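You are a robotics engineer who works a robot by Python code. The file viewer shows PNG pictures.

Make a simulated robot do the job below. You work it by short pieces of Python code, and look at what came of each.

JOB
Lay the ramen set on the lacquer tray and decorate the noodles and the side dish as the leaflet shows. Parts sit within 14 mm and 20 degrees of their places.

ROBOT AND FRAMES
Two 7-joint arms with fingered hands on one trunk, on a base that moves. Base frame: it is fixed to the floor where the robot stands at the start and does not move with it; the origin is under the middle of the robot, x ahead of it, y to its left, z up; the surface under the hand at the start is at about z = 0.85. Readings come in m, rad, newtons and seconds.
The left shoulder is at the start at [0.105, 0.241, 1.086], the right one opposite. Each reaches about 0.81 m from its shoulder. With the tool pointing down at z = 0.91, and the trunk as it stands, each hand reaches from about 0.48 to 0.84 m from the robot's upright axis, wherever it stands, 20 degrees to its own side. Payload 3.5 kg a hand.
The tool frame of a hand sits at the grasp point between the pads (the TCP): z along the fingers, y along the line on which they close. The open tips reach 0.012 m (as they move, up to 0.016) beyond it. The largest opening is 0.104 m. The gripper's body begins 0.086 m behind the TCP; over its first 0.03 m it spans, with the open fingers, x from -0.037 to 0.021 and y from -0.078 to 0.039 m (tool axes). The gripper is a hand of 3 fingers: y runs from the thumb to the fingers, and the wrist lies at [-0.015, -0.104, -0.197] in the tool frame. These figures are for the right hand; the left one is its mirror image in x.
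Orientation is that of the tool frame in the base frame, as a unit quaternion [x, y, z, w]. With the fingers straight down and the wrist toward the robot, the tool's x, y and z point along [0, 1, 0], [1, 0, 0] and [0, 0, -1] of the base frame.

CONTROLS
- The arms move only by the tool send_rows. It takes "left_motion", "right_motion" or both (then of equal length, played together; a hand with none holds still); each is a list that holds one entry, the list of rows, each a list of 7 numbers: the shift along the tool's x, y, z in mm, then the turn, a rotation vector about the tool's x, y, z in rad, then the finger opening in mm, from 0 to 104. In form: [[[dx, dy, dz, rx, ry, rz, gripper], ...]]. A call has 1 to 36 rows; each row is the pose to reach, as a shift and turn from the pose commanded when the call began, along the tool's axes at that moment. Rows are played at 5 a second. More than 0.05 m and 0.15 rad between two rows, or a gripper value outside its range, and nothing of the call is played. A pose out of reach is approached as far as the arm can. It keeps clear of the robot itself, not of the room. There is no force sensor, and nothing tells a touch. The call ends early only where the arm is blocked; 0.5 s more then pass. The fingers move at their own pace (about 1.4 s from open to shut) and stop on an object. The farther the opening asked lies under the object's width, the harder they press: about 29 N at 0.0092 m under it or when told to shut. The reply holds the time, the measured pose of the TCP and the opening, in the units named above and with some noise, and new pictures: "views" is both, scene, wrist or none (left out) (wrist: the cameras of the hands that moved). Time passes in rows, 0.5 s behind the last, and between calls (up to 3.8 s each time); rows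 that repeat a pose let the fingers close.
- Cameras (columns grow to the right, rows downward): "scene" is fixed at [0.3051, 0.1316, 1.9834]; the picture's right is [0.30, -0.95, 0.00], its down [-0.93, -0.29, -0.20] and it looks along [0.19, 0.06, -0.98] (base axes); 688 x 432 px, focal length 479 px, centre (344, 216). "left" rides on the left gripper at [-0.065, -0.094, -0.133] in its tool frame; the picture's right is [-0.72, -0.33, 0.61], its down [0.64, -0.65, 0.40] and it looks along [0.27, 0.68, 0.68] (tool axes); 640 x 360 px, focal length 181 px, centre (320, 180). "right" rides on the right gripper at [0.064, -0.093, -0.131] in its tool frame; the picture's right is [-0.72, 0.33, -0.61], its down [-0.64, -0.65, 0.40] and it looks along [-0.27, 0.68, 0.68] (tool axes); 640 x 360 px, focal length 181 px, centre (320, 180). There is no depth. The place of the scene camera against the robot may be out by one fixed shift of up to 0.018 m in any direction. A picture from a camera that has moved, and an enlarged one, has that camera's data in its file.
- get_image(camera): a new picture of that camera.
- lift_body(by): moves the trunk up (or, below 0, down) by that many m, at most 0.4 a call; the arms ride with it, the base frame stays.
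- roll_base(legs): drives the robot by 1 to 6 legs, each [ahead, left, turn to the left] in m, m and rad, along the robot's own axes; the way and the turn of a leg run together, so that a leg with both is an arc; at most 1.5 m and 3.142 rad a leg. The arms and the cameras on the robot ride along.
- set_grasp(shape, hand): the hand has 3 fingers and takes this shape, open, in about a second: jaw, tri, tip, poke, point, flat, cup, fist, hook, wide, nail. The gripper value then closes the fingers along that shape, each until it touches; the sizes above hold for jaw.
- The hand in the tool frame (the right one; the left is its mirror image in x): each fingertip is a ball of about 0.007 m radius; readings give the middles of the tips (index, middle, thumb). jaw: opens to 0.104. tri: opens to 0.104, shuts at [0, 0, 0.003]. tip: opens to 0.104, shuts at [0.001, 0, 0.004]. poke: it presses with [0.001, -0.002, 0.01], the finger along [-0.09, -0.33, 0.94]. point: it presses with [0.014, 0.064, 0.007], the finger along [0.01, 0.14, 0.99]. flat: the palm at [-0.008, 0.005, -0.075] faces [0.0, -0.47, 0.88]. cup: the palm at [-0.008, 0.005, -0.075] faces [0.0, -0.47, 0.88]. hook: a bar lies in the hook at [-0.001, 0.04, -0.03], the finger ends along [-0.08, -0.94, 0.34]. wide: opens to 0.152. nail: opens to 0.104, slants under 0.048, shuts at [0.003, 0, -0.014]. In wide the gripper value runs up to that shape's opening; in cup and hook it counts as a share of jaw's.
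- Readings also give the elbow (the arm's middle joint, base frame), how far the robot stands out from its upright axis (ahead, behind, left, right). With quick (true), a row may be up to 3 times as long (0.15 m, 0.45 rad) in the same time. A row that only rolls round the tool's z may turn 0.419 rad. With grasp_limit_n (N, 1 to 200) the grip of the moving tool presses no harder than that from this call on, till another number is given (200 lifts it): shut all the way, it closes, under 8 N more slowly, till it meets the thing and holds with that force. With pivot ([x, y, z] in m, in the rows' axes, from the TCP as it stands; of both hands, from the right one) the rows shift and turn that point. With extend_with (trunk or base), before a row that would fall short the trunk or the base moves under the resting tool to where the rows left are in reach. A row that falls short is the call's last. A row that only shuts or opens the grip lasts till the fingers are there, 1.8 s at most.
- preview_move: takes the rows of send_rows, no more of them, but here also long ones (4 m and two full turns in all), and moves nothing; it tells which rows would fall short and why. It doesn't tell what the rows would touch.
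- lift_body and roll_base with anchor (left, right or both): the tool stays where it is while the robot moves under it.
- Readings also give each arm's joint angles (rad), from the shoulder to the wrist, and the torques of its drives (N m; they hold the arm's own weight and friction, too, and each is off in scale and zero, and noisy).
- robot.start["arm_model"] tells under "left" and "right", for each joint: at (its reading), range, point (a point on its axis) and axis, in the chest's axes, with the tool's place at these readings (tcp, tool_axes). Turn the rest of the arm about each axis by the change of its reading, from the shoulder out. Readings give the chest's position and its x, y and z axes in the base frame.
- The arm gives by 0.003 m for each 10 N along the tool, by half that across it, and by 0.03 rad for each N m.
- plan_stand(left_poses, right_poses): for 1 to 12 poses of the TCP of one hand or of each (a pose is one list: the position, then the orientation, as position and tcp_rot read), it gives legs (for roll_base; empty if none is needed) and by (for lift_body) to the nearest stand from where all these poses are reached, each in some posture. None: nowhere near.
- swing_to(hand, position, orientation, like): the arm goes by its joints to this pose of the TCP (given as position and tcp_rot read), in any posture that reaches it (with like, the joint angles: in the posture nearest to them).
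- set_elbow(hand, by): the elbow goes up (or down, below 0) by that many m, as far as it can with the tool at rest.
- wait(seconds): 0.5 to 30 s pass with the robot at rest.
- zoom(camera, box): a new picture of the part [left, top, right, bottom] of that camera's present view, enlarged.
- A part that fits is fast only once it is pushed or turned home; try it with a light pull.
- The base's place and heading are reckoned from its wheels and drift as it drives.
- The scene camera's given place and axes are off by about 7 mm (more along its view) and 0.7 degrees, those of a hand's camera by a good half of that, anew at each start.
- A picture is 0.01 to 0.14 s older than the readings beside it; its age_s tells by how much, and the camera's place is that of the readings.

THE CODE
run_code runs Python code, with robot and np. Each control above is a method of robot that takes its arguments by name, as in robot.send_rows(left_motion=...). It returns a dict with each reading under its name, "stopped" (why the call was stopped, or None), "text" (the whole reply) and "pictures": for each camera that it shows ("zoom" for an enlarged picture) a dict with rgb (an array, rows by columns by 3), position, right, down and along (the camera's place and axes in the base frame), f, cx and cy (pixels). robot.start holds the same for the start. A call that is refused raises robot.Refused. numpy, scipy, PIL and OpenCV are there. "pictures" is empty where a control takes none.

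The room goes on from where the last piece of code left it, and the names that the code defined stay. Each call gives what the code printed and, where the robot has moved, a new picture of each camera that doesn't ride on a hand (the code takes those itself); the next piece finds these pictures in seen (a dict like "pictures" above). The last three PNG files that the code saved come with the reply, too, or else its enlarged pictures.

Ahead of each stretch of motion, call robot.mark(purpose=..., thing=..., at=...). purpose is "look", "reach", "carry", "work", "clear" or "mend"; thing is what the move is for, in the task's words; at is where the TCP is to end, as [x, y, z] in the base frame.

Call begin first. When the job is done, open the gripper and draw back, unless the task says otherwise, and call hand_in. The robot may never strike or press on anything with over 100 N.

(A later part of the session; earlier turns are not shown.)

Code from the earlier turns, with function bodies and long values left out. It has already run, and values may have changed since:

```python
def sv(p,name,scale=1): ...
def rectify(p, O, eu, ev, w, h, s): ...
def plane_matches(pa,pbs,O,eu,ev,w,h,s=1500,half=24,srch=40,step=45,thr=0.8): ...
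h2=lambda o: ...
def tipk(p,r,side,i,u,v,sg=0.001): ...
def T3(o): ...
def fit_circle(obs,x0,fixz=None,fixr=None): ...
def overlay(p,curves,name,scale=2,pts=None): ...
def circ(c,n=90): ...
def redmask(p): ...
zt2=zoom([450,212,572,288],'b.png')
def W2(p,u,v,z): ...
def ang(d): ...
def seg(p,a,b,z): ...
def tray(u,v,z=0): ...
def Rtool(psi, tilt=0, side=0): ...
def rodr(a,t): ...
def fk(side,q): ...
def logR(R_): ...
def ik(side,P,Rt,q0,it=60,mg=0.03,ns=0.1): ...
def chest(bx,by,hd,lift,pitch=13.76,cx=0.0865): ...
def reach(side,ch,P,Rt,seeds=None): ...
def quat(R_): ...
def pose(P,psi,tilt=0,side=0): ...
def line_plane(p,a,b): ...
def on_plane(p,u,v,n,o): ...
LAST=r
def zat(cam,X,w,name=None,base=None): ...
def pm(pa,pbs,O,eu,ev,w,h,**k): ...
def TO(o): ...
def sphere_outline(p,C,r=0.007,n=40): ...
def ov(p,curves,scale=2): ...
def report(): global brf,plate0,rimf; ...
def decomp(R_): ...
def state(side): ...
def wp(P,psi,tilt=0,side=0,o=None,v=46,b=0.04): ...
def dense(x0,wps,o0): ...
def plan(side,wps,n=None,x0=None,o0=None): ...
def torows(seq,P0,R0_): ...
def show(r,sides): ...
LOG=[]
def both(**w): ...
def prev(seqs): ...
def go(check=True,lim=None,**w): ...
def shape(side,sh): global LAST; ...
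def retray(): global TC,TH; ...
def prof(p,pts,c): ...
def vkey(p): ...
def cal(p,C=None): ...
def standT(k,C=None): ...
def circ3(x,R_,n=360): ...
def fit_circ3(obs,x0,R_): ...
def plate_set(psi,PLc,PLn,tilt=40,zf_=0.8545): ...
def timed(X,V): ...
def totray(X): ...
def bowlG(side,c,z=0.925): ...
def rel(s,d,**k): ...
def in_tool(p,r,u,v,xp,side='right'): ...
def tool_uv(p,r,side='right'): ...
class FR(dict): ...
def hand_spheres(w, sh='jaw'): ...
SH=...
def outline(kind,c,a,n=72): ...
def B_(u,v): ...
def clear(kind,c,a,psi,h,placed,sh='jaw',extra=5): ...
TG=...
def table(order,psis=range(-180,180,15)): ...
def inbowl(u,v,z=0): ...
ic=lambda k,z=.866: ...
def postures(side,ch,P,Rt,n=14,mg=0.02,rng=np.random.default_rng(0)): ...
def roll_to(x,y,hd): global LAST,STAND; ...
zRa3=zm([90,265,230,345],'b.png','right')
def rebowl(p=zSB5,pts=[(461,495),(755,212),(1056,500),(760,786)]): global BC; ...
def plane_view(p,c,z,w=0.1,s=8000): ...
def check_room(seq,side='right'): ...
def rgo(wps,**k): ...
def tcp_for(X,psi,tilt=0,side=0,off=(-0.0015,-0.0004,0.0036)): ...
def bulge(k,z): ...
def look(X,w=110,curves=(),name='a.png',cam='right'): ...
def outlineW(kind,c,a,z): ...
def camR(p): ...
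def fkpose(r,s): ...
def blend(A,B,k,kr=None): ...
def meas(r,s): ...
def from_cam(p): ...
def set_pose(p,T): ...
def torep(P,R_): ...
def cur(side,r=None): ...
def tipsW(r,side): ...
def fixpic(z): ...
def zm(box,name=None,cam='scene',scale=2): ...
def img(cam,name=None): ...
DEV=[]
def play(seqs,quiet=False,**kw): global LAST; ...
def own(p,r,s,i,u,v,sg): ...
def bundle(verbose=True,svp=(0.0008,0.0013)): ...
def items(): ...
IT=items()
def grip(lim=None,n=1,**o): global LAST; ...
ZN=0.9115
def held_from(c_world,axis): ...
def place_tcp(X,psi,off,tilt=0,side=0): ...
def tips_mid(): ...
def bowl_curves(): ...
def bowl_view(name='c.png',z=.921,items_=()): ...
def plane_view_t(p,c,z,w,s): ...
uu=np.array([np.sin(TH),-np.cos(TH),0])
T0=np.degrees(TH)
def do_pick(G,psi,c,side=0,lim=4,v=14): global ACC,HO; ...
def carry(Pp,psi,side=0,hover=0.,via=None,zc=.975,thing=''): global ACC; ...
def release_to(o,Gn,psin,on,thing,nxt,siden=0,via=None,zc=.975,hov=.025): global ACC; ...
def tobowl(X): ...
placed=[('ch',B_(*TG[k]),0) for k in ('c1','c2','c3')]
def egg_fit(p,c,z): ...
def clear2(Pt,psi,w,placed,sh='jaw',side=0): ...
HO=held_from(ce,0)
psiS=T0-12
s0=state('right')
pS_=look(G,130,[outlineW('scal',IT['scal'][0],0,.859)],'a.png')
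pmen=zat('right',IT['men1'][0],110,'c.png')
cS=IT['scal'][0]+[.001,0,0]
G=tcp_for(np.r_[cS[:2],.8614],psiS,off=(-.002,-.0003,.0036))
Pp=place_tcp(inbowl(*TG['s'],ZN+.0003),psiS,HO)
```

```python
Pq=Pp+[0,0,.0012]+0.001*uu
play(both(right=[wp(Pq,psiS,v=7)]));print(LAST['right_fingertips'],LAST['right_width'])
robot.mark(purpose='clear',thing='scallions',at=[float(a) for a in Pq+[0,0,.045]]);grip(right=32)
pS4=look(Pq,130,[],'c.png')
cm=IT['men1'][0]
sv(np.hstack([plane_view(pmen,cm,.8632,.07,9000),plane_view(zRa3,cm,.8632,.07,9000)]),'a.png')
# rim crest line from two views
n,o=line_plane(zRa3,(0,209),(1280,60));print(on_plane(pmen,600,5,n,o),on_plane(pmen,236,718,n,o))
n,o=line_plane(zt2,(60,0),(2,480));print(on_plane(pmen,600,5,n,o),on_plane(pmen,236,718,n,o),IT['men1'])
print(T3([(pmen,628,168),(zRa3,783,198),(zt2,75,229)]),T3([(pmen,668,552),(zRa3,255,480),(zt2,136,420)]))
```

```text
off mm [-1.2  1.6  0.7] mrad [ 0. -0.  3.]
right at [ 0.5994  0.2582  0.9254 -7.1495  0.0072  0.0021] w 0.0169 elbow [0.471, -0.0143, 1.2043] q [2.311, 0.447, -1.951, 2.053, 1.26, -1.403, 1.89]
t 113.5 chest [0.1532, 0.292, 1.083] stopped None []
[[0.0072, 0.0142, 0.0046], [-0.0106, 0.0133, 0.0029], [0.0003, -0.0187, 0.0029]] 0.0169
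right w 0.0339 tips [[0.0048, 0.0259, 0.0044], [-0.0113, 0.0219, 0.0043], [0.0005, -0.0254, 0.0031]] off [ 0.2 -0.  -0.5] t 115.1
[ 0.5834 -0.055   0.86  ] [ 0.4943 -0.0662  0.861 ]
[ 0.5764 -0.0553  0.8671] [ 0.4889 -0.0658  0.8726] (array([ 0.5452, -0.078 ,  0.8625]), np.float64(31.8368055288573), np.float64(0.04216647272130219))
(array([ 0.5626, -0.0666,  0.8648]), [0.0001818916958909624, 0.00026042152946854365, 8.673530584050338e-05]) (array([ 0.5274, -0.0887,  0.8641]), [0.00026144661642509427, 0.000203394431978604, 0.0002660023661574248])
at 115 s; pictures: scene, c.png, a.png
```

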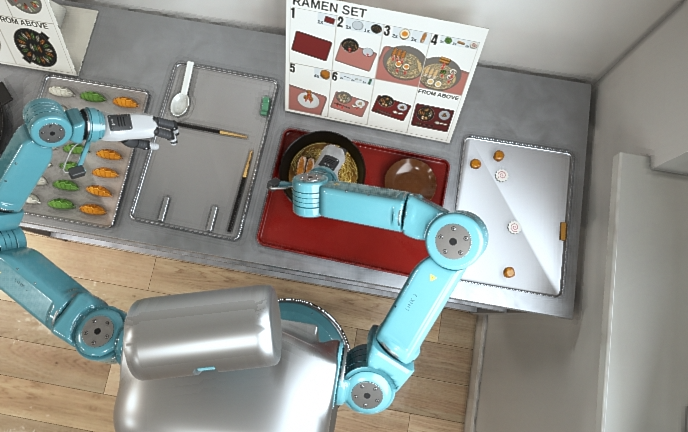

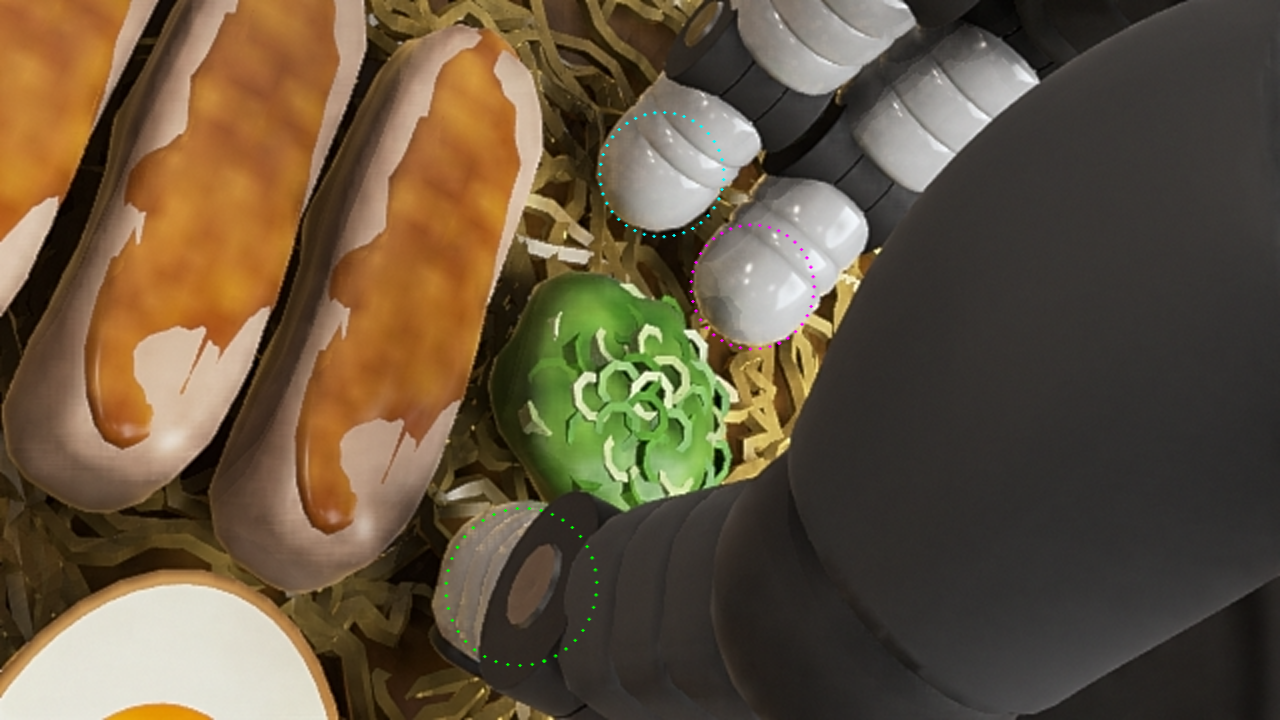

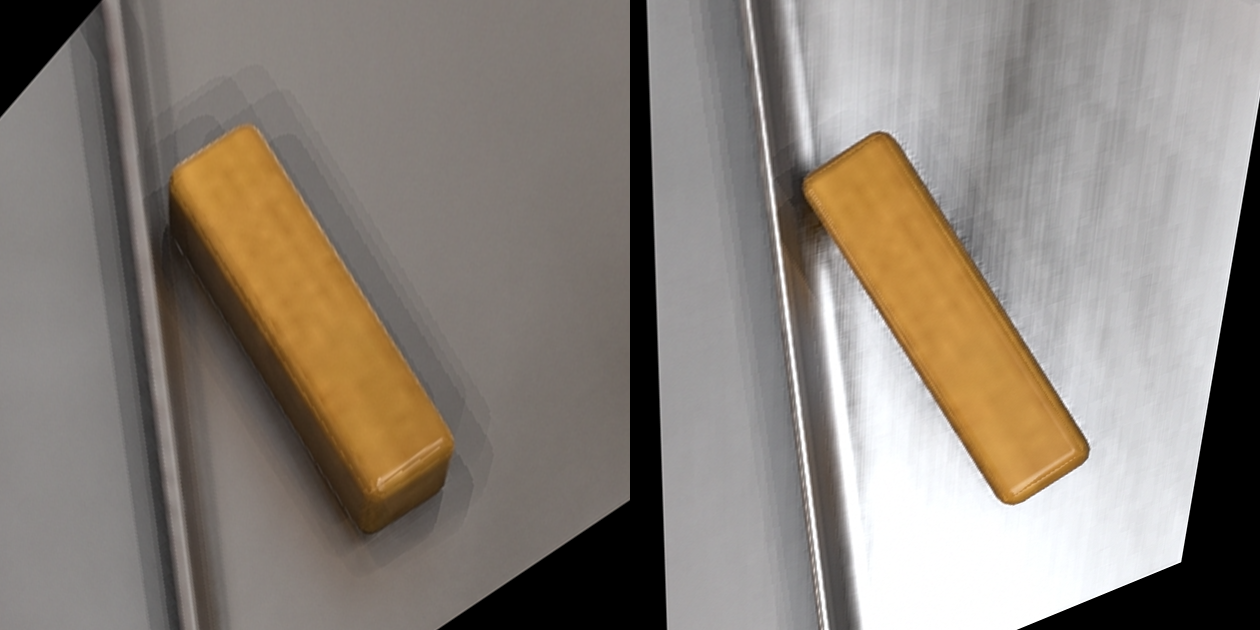

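```python
SH['men']=('box',21.2,5.6,10)
cm=np.array([.5450,-.0777,0]);am1=31.9;dm=np.array([np.cos(np.radians(am1)),np.sin(np.radians(am1)),0]);psiM=am1-90
G=tcp_for(cm-.0075*dm+[0,0,.8633],psiM,off=(0,-.001,.0033))
robot.mark(purpose='reach',thing='bamboo shoot',at=[float(a) for a in G]);s0=state('right');ACC=20.
rgo([wp([s0[0],s0[1],.975],*s0[3:],v=20,b=.018),wp([.60,.1,.97],-30,o=17,b=.08),wp(G+[0,0,.055],psiM,b=.025),wp(G+[0,0,.018],psiM,v=20)])
pM1=look(G,110,[outlineW('men',cm,am1,.864)],'a.png');print(LAST['right_fingertips'])
bv=bowl_view('c.png',.92,['s'])
```

```text
room (sill/wall, leaflet, lowest): {'wrist': (np.float64(0.276), np.float64(0.308), np.float64(1.029)), 'cam': (np.float64(0.329), np.float64(0.246), np.float64(0.99)), 'knuckle': (np.float64(0.183), np.float64(0.137), np.float64(0.91)), 'palm': (np.float64(0.226), np.float64(0.216), np.float64(0.955))}
13 rows: every row is in reach
right fingertips at the last pose, as now bent (base frame): [[0.554, -0.104, 0.881], [0.538, -0.111, 0.881], [0.523, -0.065, 0.882]]
  off mm [-1.4  0.2 -0.2] mrad [2. 1. 2.]
right at [  0.5386  -0.0824   0.8845 -58.045   -0.0454  -0.0055] w 0.017 elbow [0.3003, -0.2302, 1.0999] q [2.412, 1.457, -2.19, 2.379, 1.018, -1.799, 2.002]
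t 118.3 chest [0.1529, 0.2931, 1.0864] stopped None []
[[0.0064, 0.0163, 0.0047], [-0.0107, 0.0151, 0.004], [0.001, -0.016, 0.0025]]
at 118 s; pictures: scene, a.png, c.png
```

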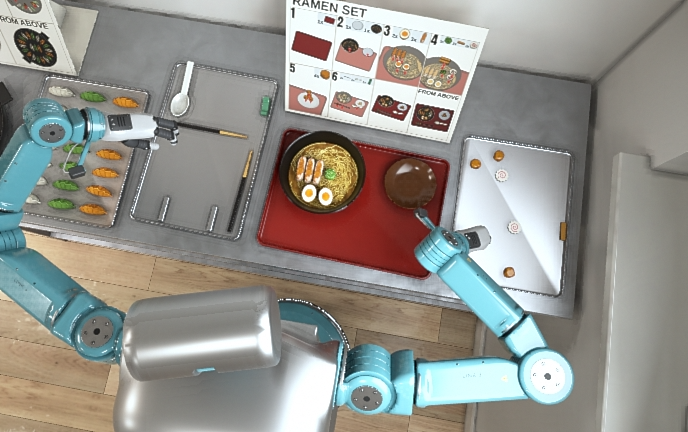

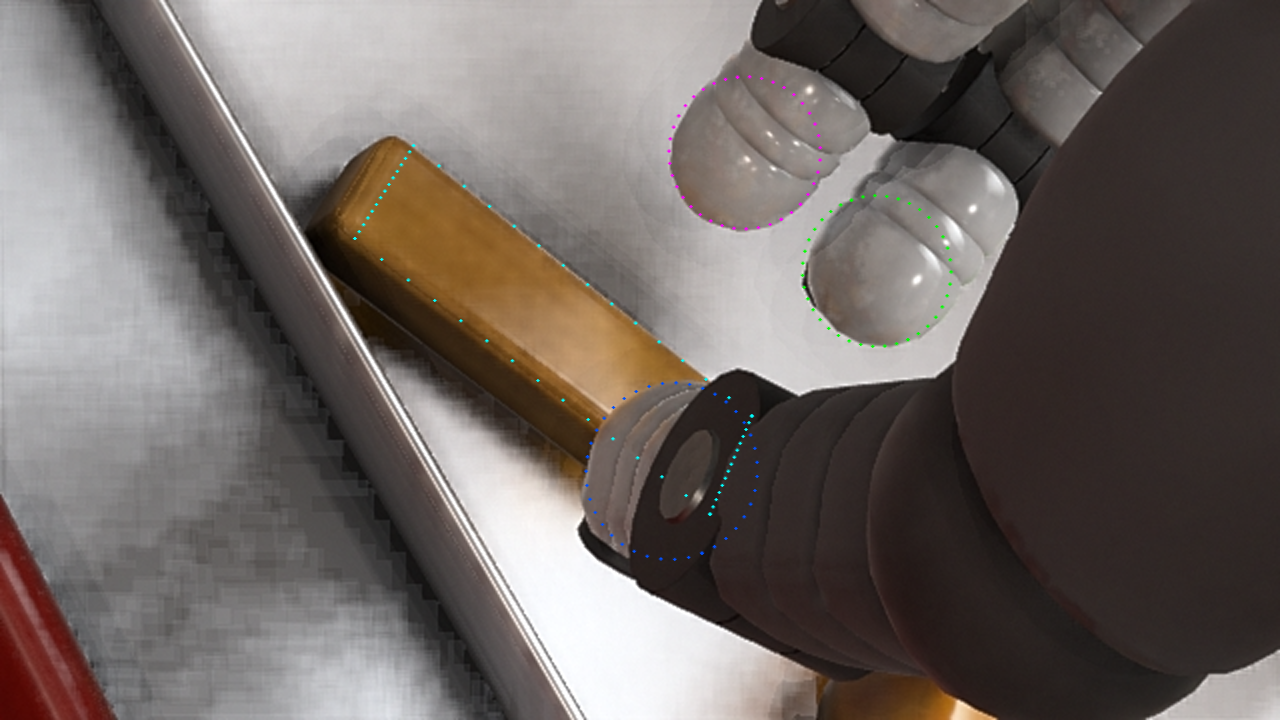

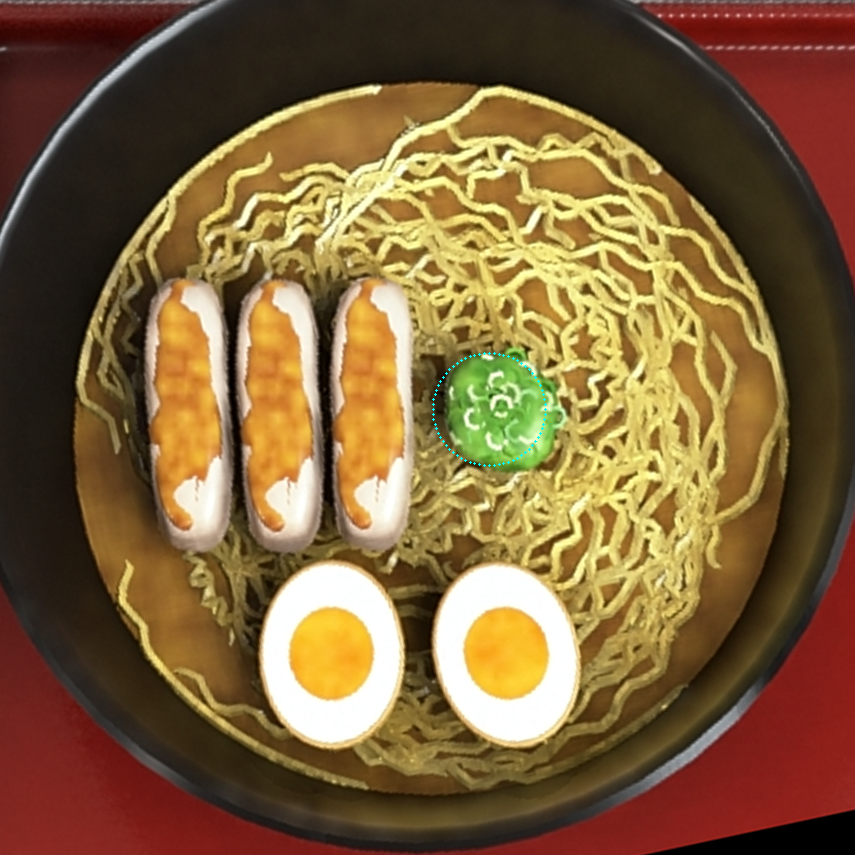

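```python
placed.append(('scal',B_(16,3),0))
p=look(np.r_[cm[:2],.862],110,[outlineW('men',cm,am1,.864)],'a.png')
bowl_view('c.png',.921,['m1','m2','n1','n2'])
print(state('right'),tips_mid())
```

```text
[  0.5384  -0.0827   0.8845 -58.0442  -0.0508  -0.0226] -0.00015000000000000083
at 118 s; pictures: a.png, c.png
```

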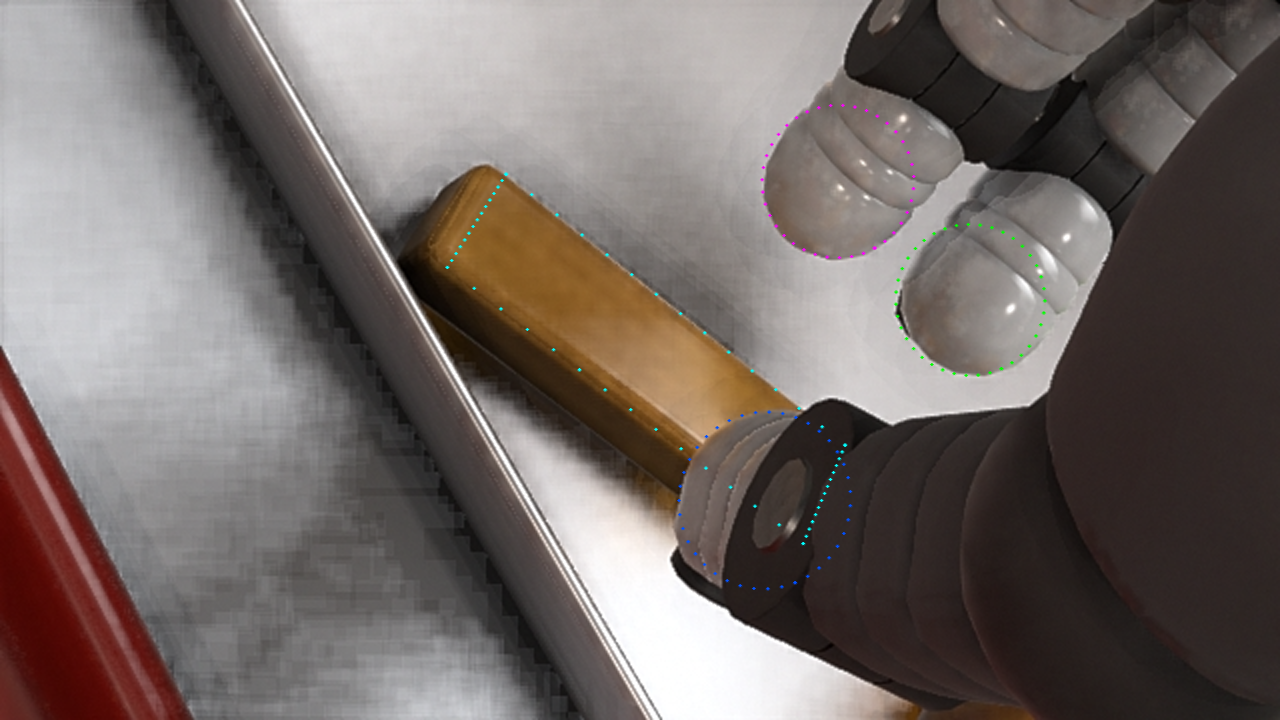

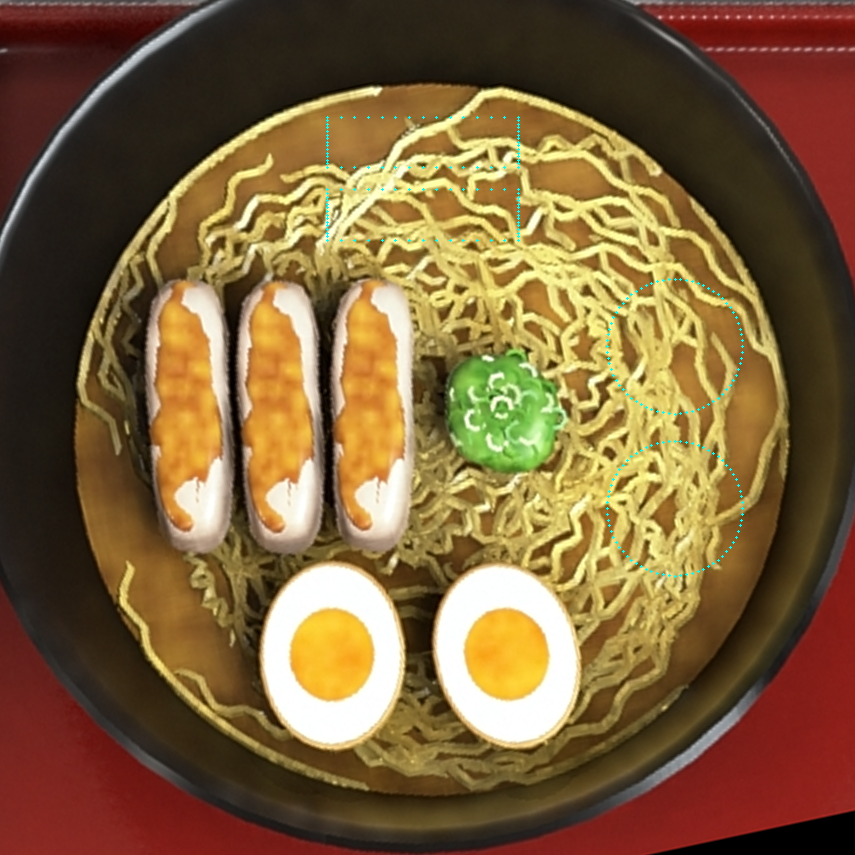

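```python
robot.mark(purpose='reach',thing='bamboo shoot',at=[float(a) for a in G])
do_pick(G,psiM,cm,lim=3)
p=look(np.r_[cm[:2],.862],110,[outlineW('men',cm,am1,.864)],'a.png')
for w in (11,16,18):
    Pp=place_tcp(inbowl(-1,46,ZN),T0,HO);print(w,Pp,clear2(Pp,T0,w,placed))
```

```text
off mm [-0.3 -1.   2.3] mrad [ 0. -1.  2.]
right at [  0.539   -0.0829   0.8675 -58.057    0.0113   0.0237] w 0.016 elbow [0.3046, -0.2279, 1.0964] q [2.367, 1.45, -2.211, 2.372, 0.974, -1.763, 2.03]
t 119.1 chest [0.1527, 0.293, 1.0865] stopped None []
right w 0.0081 tips [[0.0065, 0.0107, 0.0035], [-0.011, 0.0119, 0.004], [-0.0006, -0.0118, 0.003]] off [-0.3  0.8  0. ] t 119.9
HO [ 0.0078 -0.0013  0.014 ] tips mid -0.00024999999999999935
11 [0.639  0.2694 0.9255] [11.1 44.3 24.3  5.4 53.4 48.   9.9]
16 [0.639  0.2694 0.9255] [ 9.2 44.1 24.   4.5 51.3 45.7  8. ]
18 [0.639  0.2694 0.9255] [ 8.5 44.1 23.9  4.3 50.4 44.8  7.2]
at 120 s; pictures: scene, a.png
```

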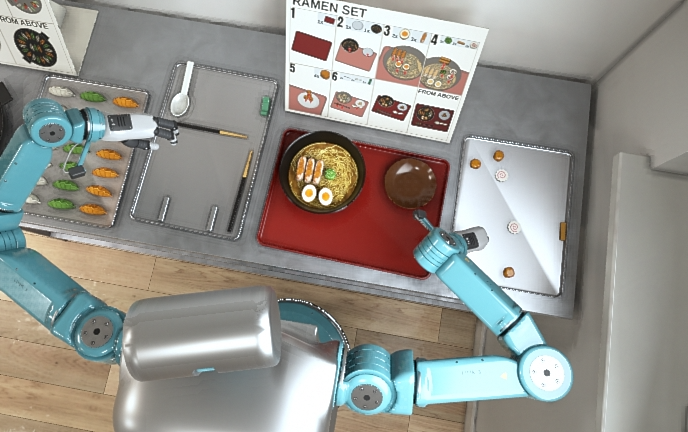

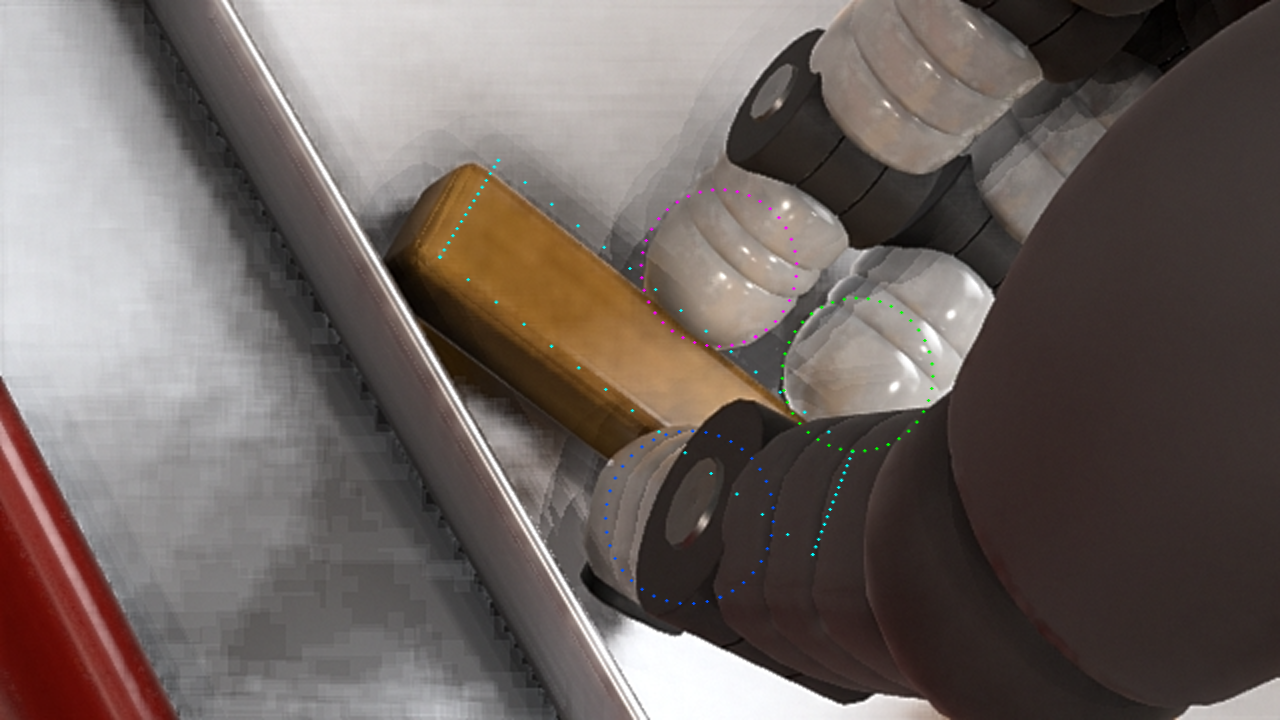

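```python
for r in LOG[-40:]:
    t=np.array(r['right_fingertips']);print(r['time_s'],r['right_width'],((t[0,1]-t[2,1]-.014)*1000).round(1),((t[1,1]-t[2,1]-.014)*1000).round(1),np.round(r['right_position'],4) if 'right_position' in r else '')
print([k for k in LAST.keys()])
p=look(np.r_[cm[:2],.862],60,[outlineW('men',cm,am1,.864)],'a.png')
print(tipsW(LAST,'right'))
```

```text
36.8 0.0008 -0.8 -0.7 [0.5957 0.1812 0.9292]
38.2 0.0269 28.1 28.5 [0.5959 0.181  0.929 ]
41.3 0.0441 44.7 44.8 [0.5963 0.1179 1.0001]
47.7 0.0305 32.7 31.7 [ 0.7663 -0.2519  0.8938]
48.7 0.0308 32.7 31.7 [ 0.7653 -0.2514  0.8665]
49.5 0.0142 16.7 16.4 [ 0.7647 -0.251   0.8674]
53.8 0.0119 13.9 13.8 [0.5905 0.3211 0.9343]
54.5 0.0107 13.4 12.5 [0.5889 0.3214 0.9254]
56.1 0.025 27.1 24.5 [0.5889 0.3216 0.9252]
60.1 0.0295 34.6 34.1 [ 0.6829 -0.1878  0.8922]
61.0 0.0295 34.6 34.1 [ 0.6847 -0.1875  0.8653]
62.4 0.0077 13.2 13.8 [ 0.6839 -0.1876  0.8666]
66.4 0.0114 14.7 13.2 [0.5942 0.2825 0.9255]
67.9 0.0237 27.5 24.8 [0.5941 0.2823 0.9255]
71.4 0.0715 72.4 73.3 [ 0.5833 -0.1424  0.8895]
72.4 0.0716 72.4 73.3 [ 0.5837 -0.144   0.8667]
73.8 0.0533 53.9 53.3 [ 0.5835 -0.1441  0.8669]
78.0 0.052 53.9 52.3 [0.5914 0.3033 0.9423]
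79.4 0.052 53.9 52.3 [0.59   0.3022 0.9248]
80.5 0.0601 62.0 60.7 [0.5899 0.302  0.9245]
84.5 0.0428 42.5 42.4 [ 0.569  -0.2774  0.8961]
85.6 0.0428 42.5 42.4 [ 0.5707 -0.2773  0.8708]
87.0 0.0258 28.3 26.1 [ 0.5705 -0.2773  0.8708]
91.1 0.0245 28.3 25.3 [0.5375 0.2841 0.928 ]
92.4 0.0363 39.2 39.0 [0.5374 0.2843 0.9283]
95.8 0.0487 49.8 50.4 [ 0.6802 -0.0858  0.8936]
97.2 0.0487 49.8 50.4 [ 0.6812 -0.0843  0.8691]
98.5 0.0296 31.0 28.8 [ 0.681  -0.0843  0.8694]
101.7 0.0287 29.7 28.8 [0.5416 0.2519 0.9457]
102.9 0.028 27.8 27.5 [0.5429 0.2508 0.9279]
104.1 0.0382 40.7 41.3 [0.543  0.2508 0.9282]
107.5 0.0383 40.7 41.3 [ 0.5045 -0.1449  0.8914]
108.5 0.0384 40.7 41.3 [ 0.5042 -0.146   0.8673]
109.3 0.0204 24.6 25.7 [ 0.5041 -0.1459  0.8676]
112.8 0.0165 20.1 18.0 [0.5988 0.2547 0.9331]
113.5 0.0169 18.9 18.0 [0.5964 0.2554 0.9261]
115.1 0.0339 37.3 33.3 [0.5977 0.2542 0.9251]
118.3 0.017 18.3 17.1 [ 0.5346 -0.0867  0.884 ]
119.1 0.016 16.3 15.1 [ 0.5354 -0.0883  0.8685]
119.9 0.0081 8.5 9.7 [ 0.5352 -0.0866  0.8667]
['stopped', 'text', 'time_s', 'left_position', 'left_tcp_rot', 'left_width', 'left_shape', 'left_fingertips', 'left_joint angles', 'left_joint torques', 'left_elbow', 'right_position', 'right_tcp_rot', 'right_width', 'right_shape', 'right_fingertips', 'right_joint angles', 'right_joint torques', 'right_elbow', "right joints allow a turn about the tool's z of", 'trunk travel left (down, up)', 'robot x, y, heading', 'stands out', 'chest position', 'chest axes', 'pictures']
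[[ 0.55   -0.0887  0.8639]
 [ 0.5358 -0.099   0.8634]
 [ 0.5321 -0.0734  0.8644]]
at 120 s; pictures: a.png
```

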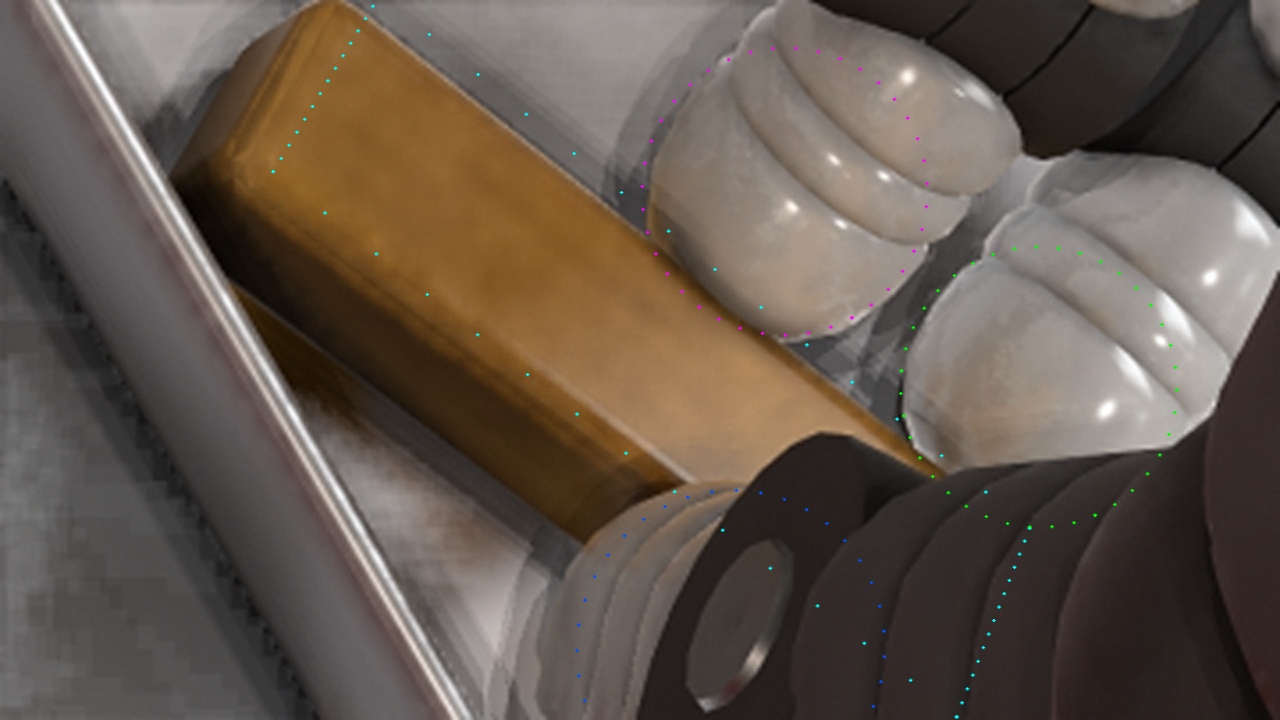

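```python
HO=np.array([0.0078,-0.0002,0.0135])
Pp=place_tcp(inbowl(-1,46,ZN),T0,HO)
robot.mark(purpose='carry',thing='bamboo shoot',at=[float(a) for a in Pp]);s0=state('right');ACC=16.
rgo([wp(s0[:3]+[0,0,.022],*s0[3:],v=14)])
print(LAST['right_width'],LAST['right_fingertips'])
P,Rt=cur('right');c=P+Rt@HO
p=look(c+[0,0,.008],70,[outlineW('men',c,am1,c[2]+.0105)],'a.png')
```

```text
room (sill/wall, leaflet, lowest): {'wrist': (np.float64(0.276), np.float64(0.318), np.float64(1.017)), 'cam': (np.float64(0.328), np.float64(0.24), np.float64(0.978)), 'knuckle': (np.float64(0.187), np.float64(1.0), np.float64(0.898)), 'palm': (np.float64(0.225), np.float64(1.0), np.float64(0.943))}
3 rows: every row is in reach
right fingertips at the last pose, as now bent (base frame): [[0.548, -0.092, 0.885], [0.534, -0.102, 0.885], [0.53, -0.076, 0.886]]
  off mm [ 0.2  1.6 -1.5] mrad [2. 1. 0.]
right at [  0.5389  -0.0825   0.8888 -58.033   -0.0496   0.0147] w 0.0 elbow [0.3006, -0.2299, 1.0999] q [2.4, 1.456, -2.161, 2.377, 1.028, -1.808, 1.995]
t 121.0 chest [0.1529, 0.2931, 1.0864] stopped None []
0.0 [[0.005, 0.005, 0.004], [-0.0118, 0.0063, 0.0043], [-0.0001, -0.0076, 0.0027]]
at 121 s; pictures: scene, a.png
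```

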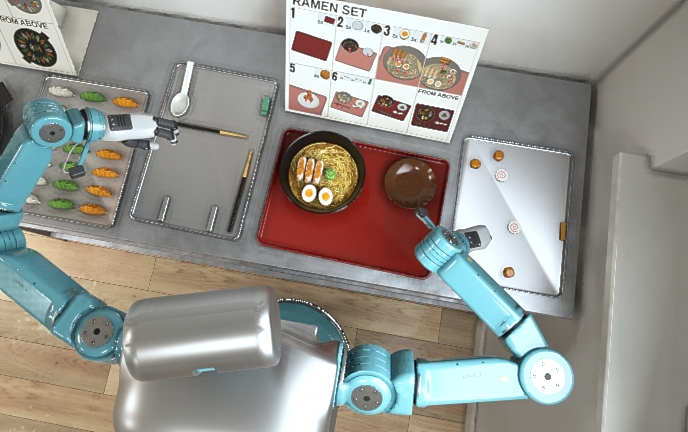

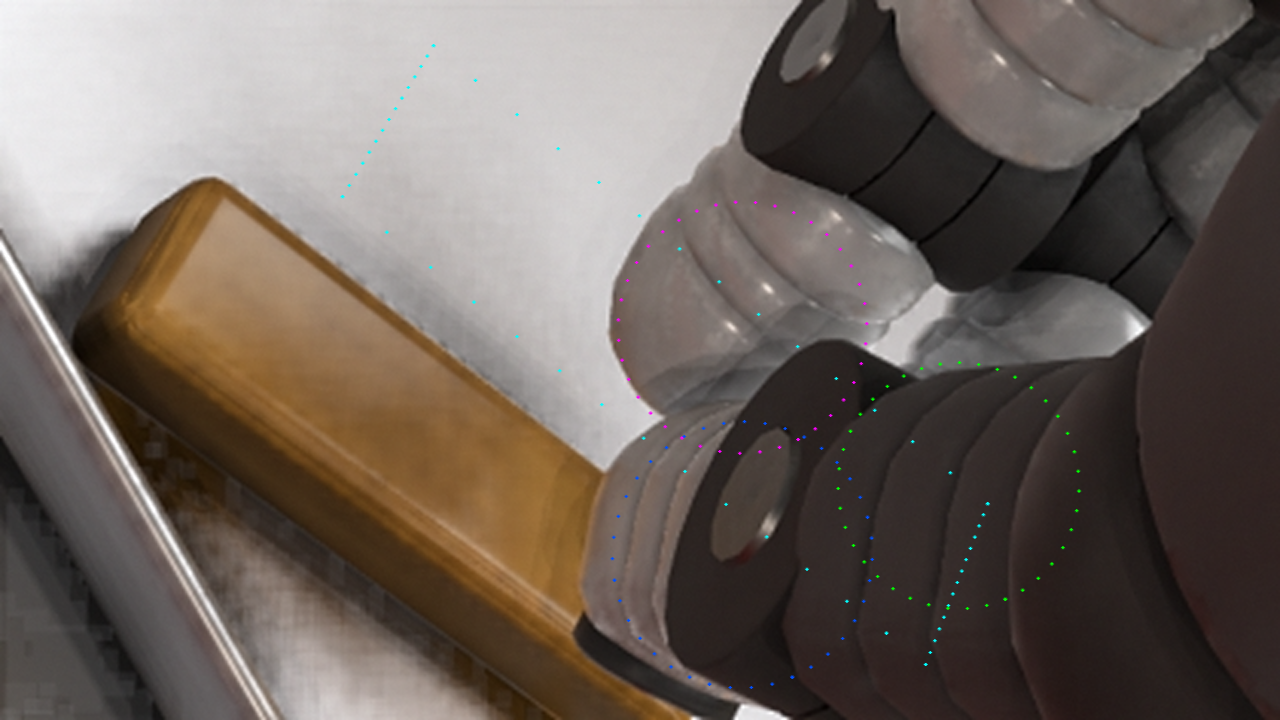

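```python
p=zat('right',np.r_[cm[:2],.860],80,'a.png');pM=p
q=cal(p);print(q['position'],q['f'])
a=np.radians(am1);ax=np.array([np.cos(a),np.sin(a),0]);nn=np.array([np.sin(a),-np.cos(a),0])
cur_=[]
for z in (.8535,.8635):
    cur_.append(outlineW('men',cm,am1,z))
overlay(p,cur_,'b.png')
```

```text
[0.5429 0.0396 1.0281] 1449.9
at 121 s; pictures: a.png, b.png
```

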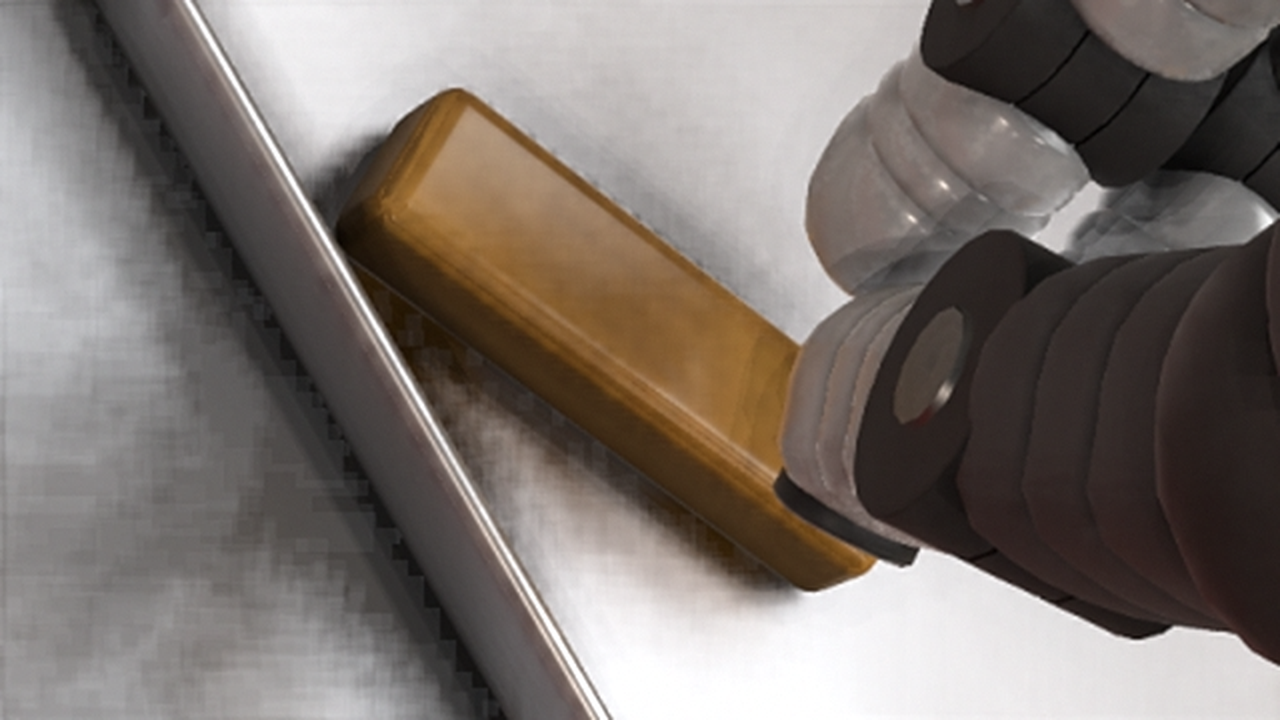

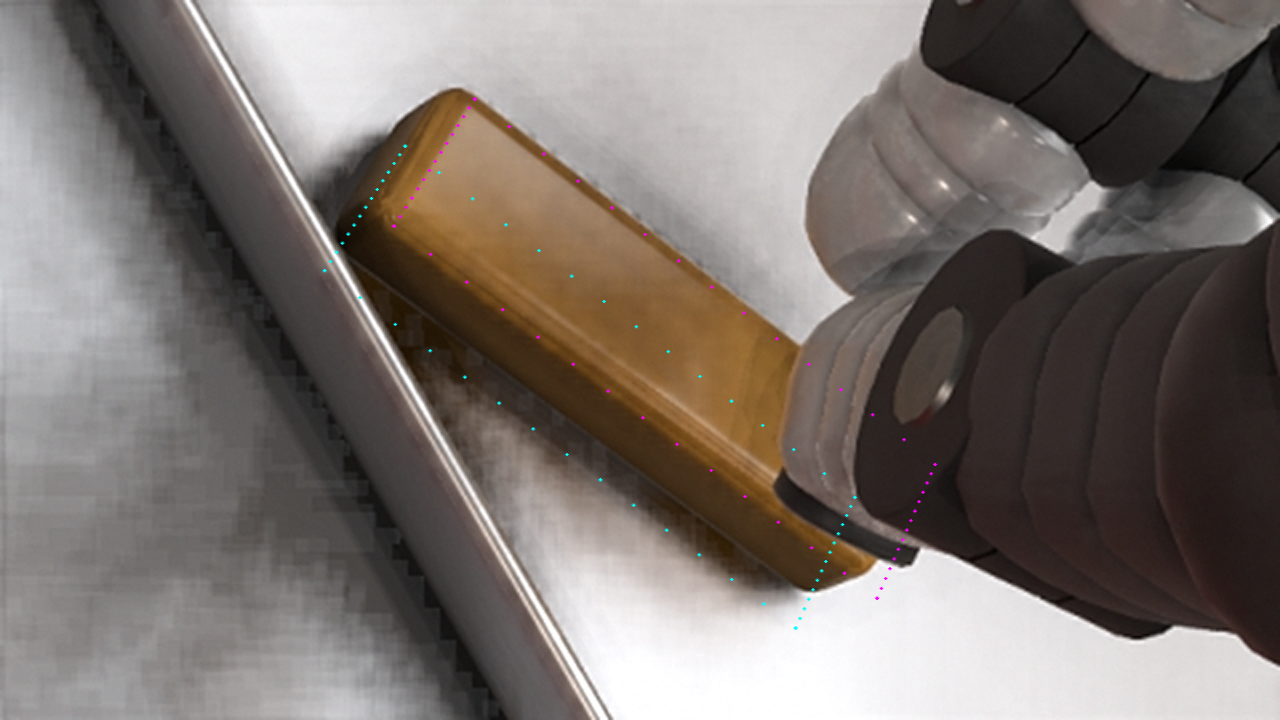

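```python
cm=np.array([0.5450,-0.0777,0])+ax*0.0007+nn*0.0009
G=np.r_[(cm-ax*0.007)[:2],0.8643]
robot.mark(purpose='mend',thing='bamboo shoot',at=[float(a) for a in G]);ACC=20.
play(both(right=[wp(G+[0,0,.017],psiM,0,0,o=17,v=5,b=.003),wp(G,psiM,0,0,v=10)]))
r=grip(right=0,lim=4)
HO=held_from(cm,0);print('HO',HO,tips_mid(),tipsW(LAST,'right'))
p=look(np.r_[cm[:2],.862],70,[outlineW('men',cm,am1,.863)],'a.png')
```

```text
off mm [ 1.4 -0.6  2.3] mrad [-1.  2.  1.]
right at [  0.5407  -0.082    0.8652 -58.0832  -0.0149  -0.0506] w 0.0162 elbow [0.3077, -0.2291, 1.0957] q [2.334, 1.443, -2.19, 2.363, 0.969, -1.756, 2.033]
t 122.4 chest [0.1524, 0.2931, 1.0865] stopped None []
right w 0.0061 tips [[0.0061, 0.0109, 0.0044], [-0.011, 0.011, 0.0039], [-0.0007, -0.0143, 0.004]] off [1.9 1.6 1.2] t 123.1
HO [ 0.0067 -0.0005  0.0117] -0.0016750000000000003 [[ 0.5516 -0.0881  0.8608]
 [ 0.5372 -0.0972  0.8613]
 [ 0.5325 -0.0703  0.8612]]
at 123 s; pictures: scene, a.png
```

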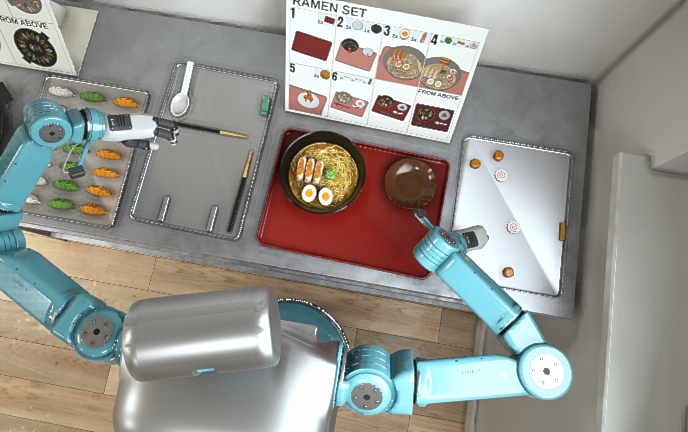

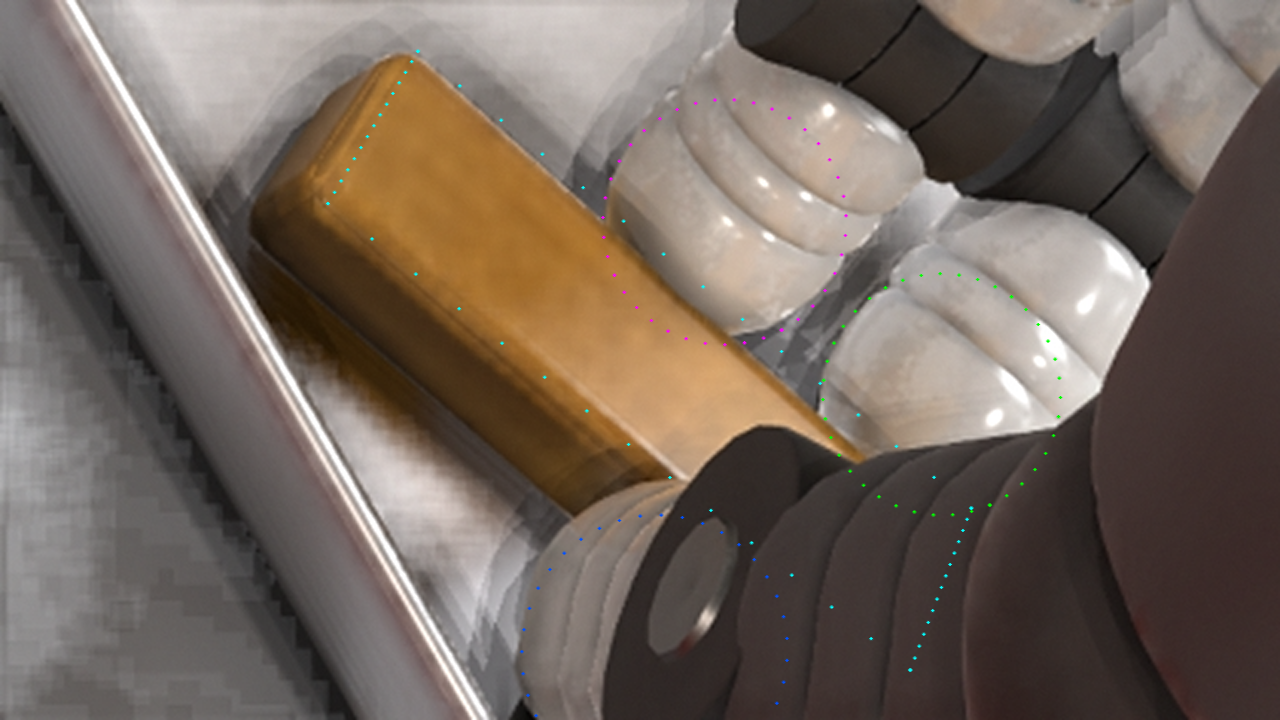

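```python
for r in LOG[-6:]:
    print(r['time_s'],r['right_position'],r['right_width'],r['right_joint torques'])
zs=[]
for i in range(6):
    r=robot.get_image(camera='right');zs.append(r['pictures']['right']['position']);print(r.get('time_s'),r.get('right_position'),r.get('right_width'),r['pictures']['right']['position'])
print([ (t,s,(d*1000).round(1)) for t,s,d,_ in DEV[-24:]])
```

```text
118.3 [0.5346, -0.0867, 0.884] 0.017 [5.17, -7.03, 5.63, -0.36, -0.41, -0.25, 0.12]
119.1 [0.5354, -0.0883, 0.8685] 0.016 [4.34, -5.36, 4.92, 0.26, -0.02, 0.22, 0.05]
119.9 [0.5352, -0.0866, 0.8667] 0.0081 [3.76, -6.16, 4.54, -0.09, -0.23, -0.12, 0.16]
121.0 [0.5363, -0.0857, 0.8872] 0.0 [4.71, -6.87, 5.49, -0.46, -0.45, -0.25, 0.12]
122.4 [0.5389, -0.0867, 0.8667] 0.0162 [4.1, -5.02, 4.54, 0.11, 0.06, 0.4, 0.1]
123.1 [0.5403, -0.0841, 0.8661] 0.0061 [3.2, -5.46, 3.8, -0.46, -0.23, 0.0, 0.18]
None None None [0.5444 0.0267 0.9978]
None None None [0.5444 0.0267 0.9978]
None None None [0.5444 0.0267 0.9978]
None None None [0.5444 0.0267 0.9978]
None None None [0.5444 0.0267 0.9978]
None None None [0.5444 0.0267 0.9978]
[(53.8, 'right', array([ 2.1, -0.3, -0.3])), (54.5, 'right', array([0.9, 0.8, 0.6])), (60.1, 'right', array([-1.7,  0.6,  0.9])), (61.0, 'right', array([-0.4,  0.8, -0.2])), (66.4, 'right', array([1.8, 0.8, 1.1])), (71.4, 'right', array([-0.1,  0.1, -1.1])), (72.4, 'right', array([-0.6, -0.5,  0.9])), (78.0, 'right', array([2.4, 0.7, 0.9])), (79.4, 'right', array([1.1, 0.9, 0.3])), (84.5, 'right', array([-0.6, -0.4,  2.1])), (85.6, 'right', array([ 0.5, -0.1,  1.1])), (91.1, 'right', array([-1. , -0. ,  0.4])), (95.8, 'right', array([-0.9, -0.2, -0.2])), (97.2, 'right', array([-0. ,  1. ,  0.4])), (101.7, 'right', array([-0.2,  1.5,  2.3])), (102.9, 'right', array([1.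 , 1.1, 0.2])), (107.5, 'right', array([0.8, 0.5, 0.6])), (108.5, 'right', array([ 0. , -0.3,  1.6])), (112.8, 'right', array([ 0.7,  0.2, -3.2])), (113.5, 'right', array([-1.2,  1.6,  0.7])), (118.3, 'right', array([-1.4,  0.2, -0.2])), (119.1, 'right', array([-0.3, -1. ,  2.3])), (121.0, 'right', array([ 0.2,  1.6, -1.5])), (122.4, 'right', array([ 1.4, -0.6,  2.3]))]
at 123 s; pictures: none, as the robot has not moved
```

```python
Pp=place_tcp(inbowl(-1,46,ZN),T0,HO)
robot.mark(purpose='carry',thing='bamboo shoot',at=[float(a) for a in Pp]);s0=state('right');ACC=16.
rgo([wp(s0[:3]+[0,0,.020],*s0[3:],v=8)])
print(LAST['right_width'],LAST['right_fingertips'],LAST['right_joint torques'])
P,Rt=cur('right');c=P+Rt@HO
p=look(c+[0,0,.008],80,[outlineW('men',c,am1,c[2]+.0095)],'a.png')
```

```text
room (sill/wall, leaflet, lowest): {'wrist': (np.float64(0.277), np.float64(0.315), np.float64(1.014)), 'cam': (np.float64(0.329), np.float64(0.237), np.float64(0.974)), 'knuckle': (np.float64(0.189), np.float64(1.0), np.float64(0.894)), 'palm': (np.float64(0.226), np.float64(1.0), np.float64(0.939))}
4 rows: every row is in reach
right fingertips at the last pose, as now bent (base frame): [[0.549, -0.092, 0.88], [0.535, -0.1, 0.88], [0.53, -0.075, 0.88]]
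  off mm [ 0.6  0.6 -0.1] mrad [-5. -3. -8.]
right at [  0.5413  -0.0819   0.8854 -58.2501   0.1146  -0.0154] w 0.0044 elbow [0.3059, -0.231, 1.1013] q [2.363, 1.442, -2.145, 2.37, 1.016, -1.806, 2.018]
t 124.3 chest [0.1528, 0.2931, 1.0864] stopped None []
0.0044 [[0.0069, 0.0112, 0.0049], [-0.0114, 0.0106, 0.0057], [-0.0005, -0.012, 0.0047]] [5.05, -6.57, 5.64, -0.73, -0.41, -0.29, 0.06]
at 124 s; pictures: scene, a.png
```

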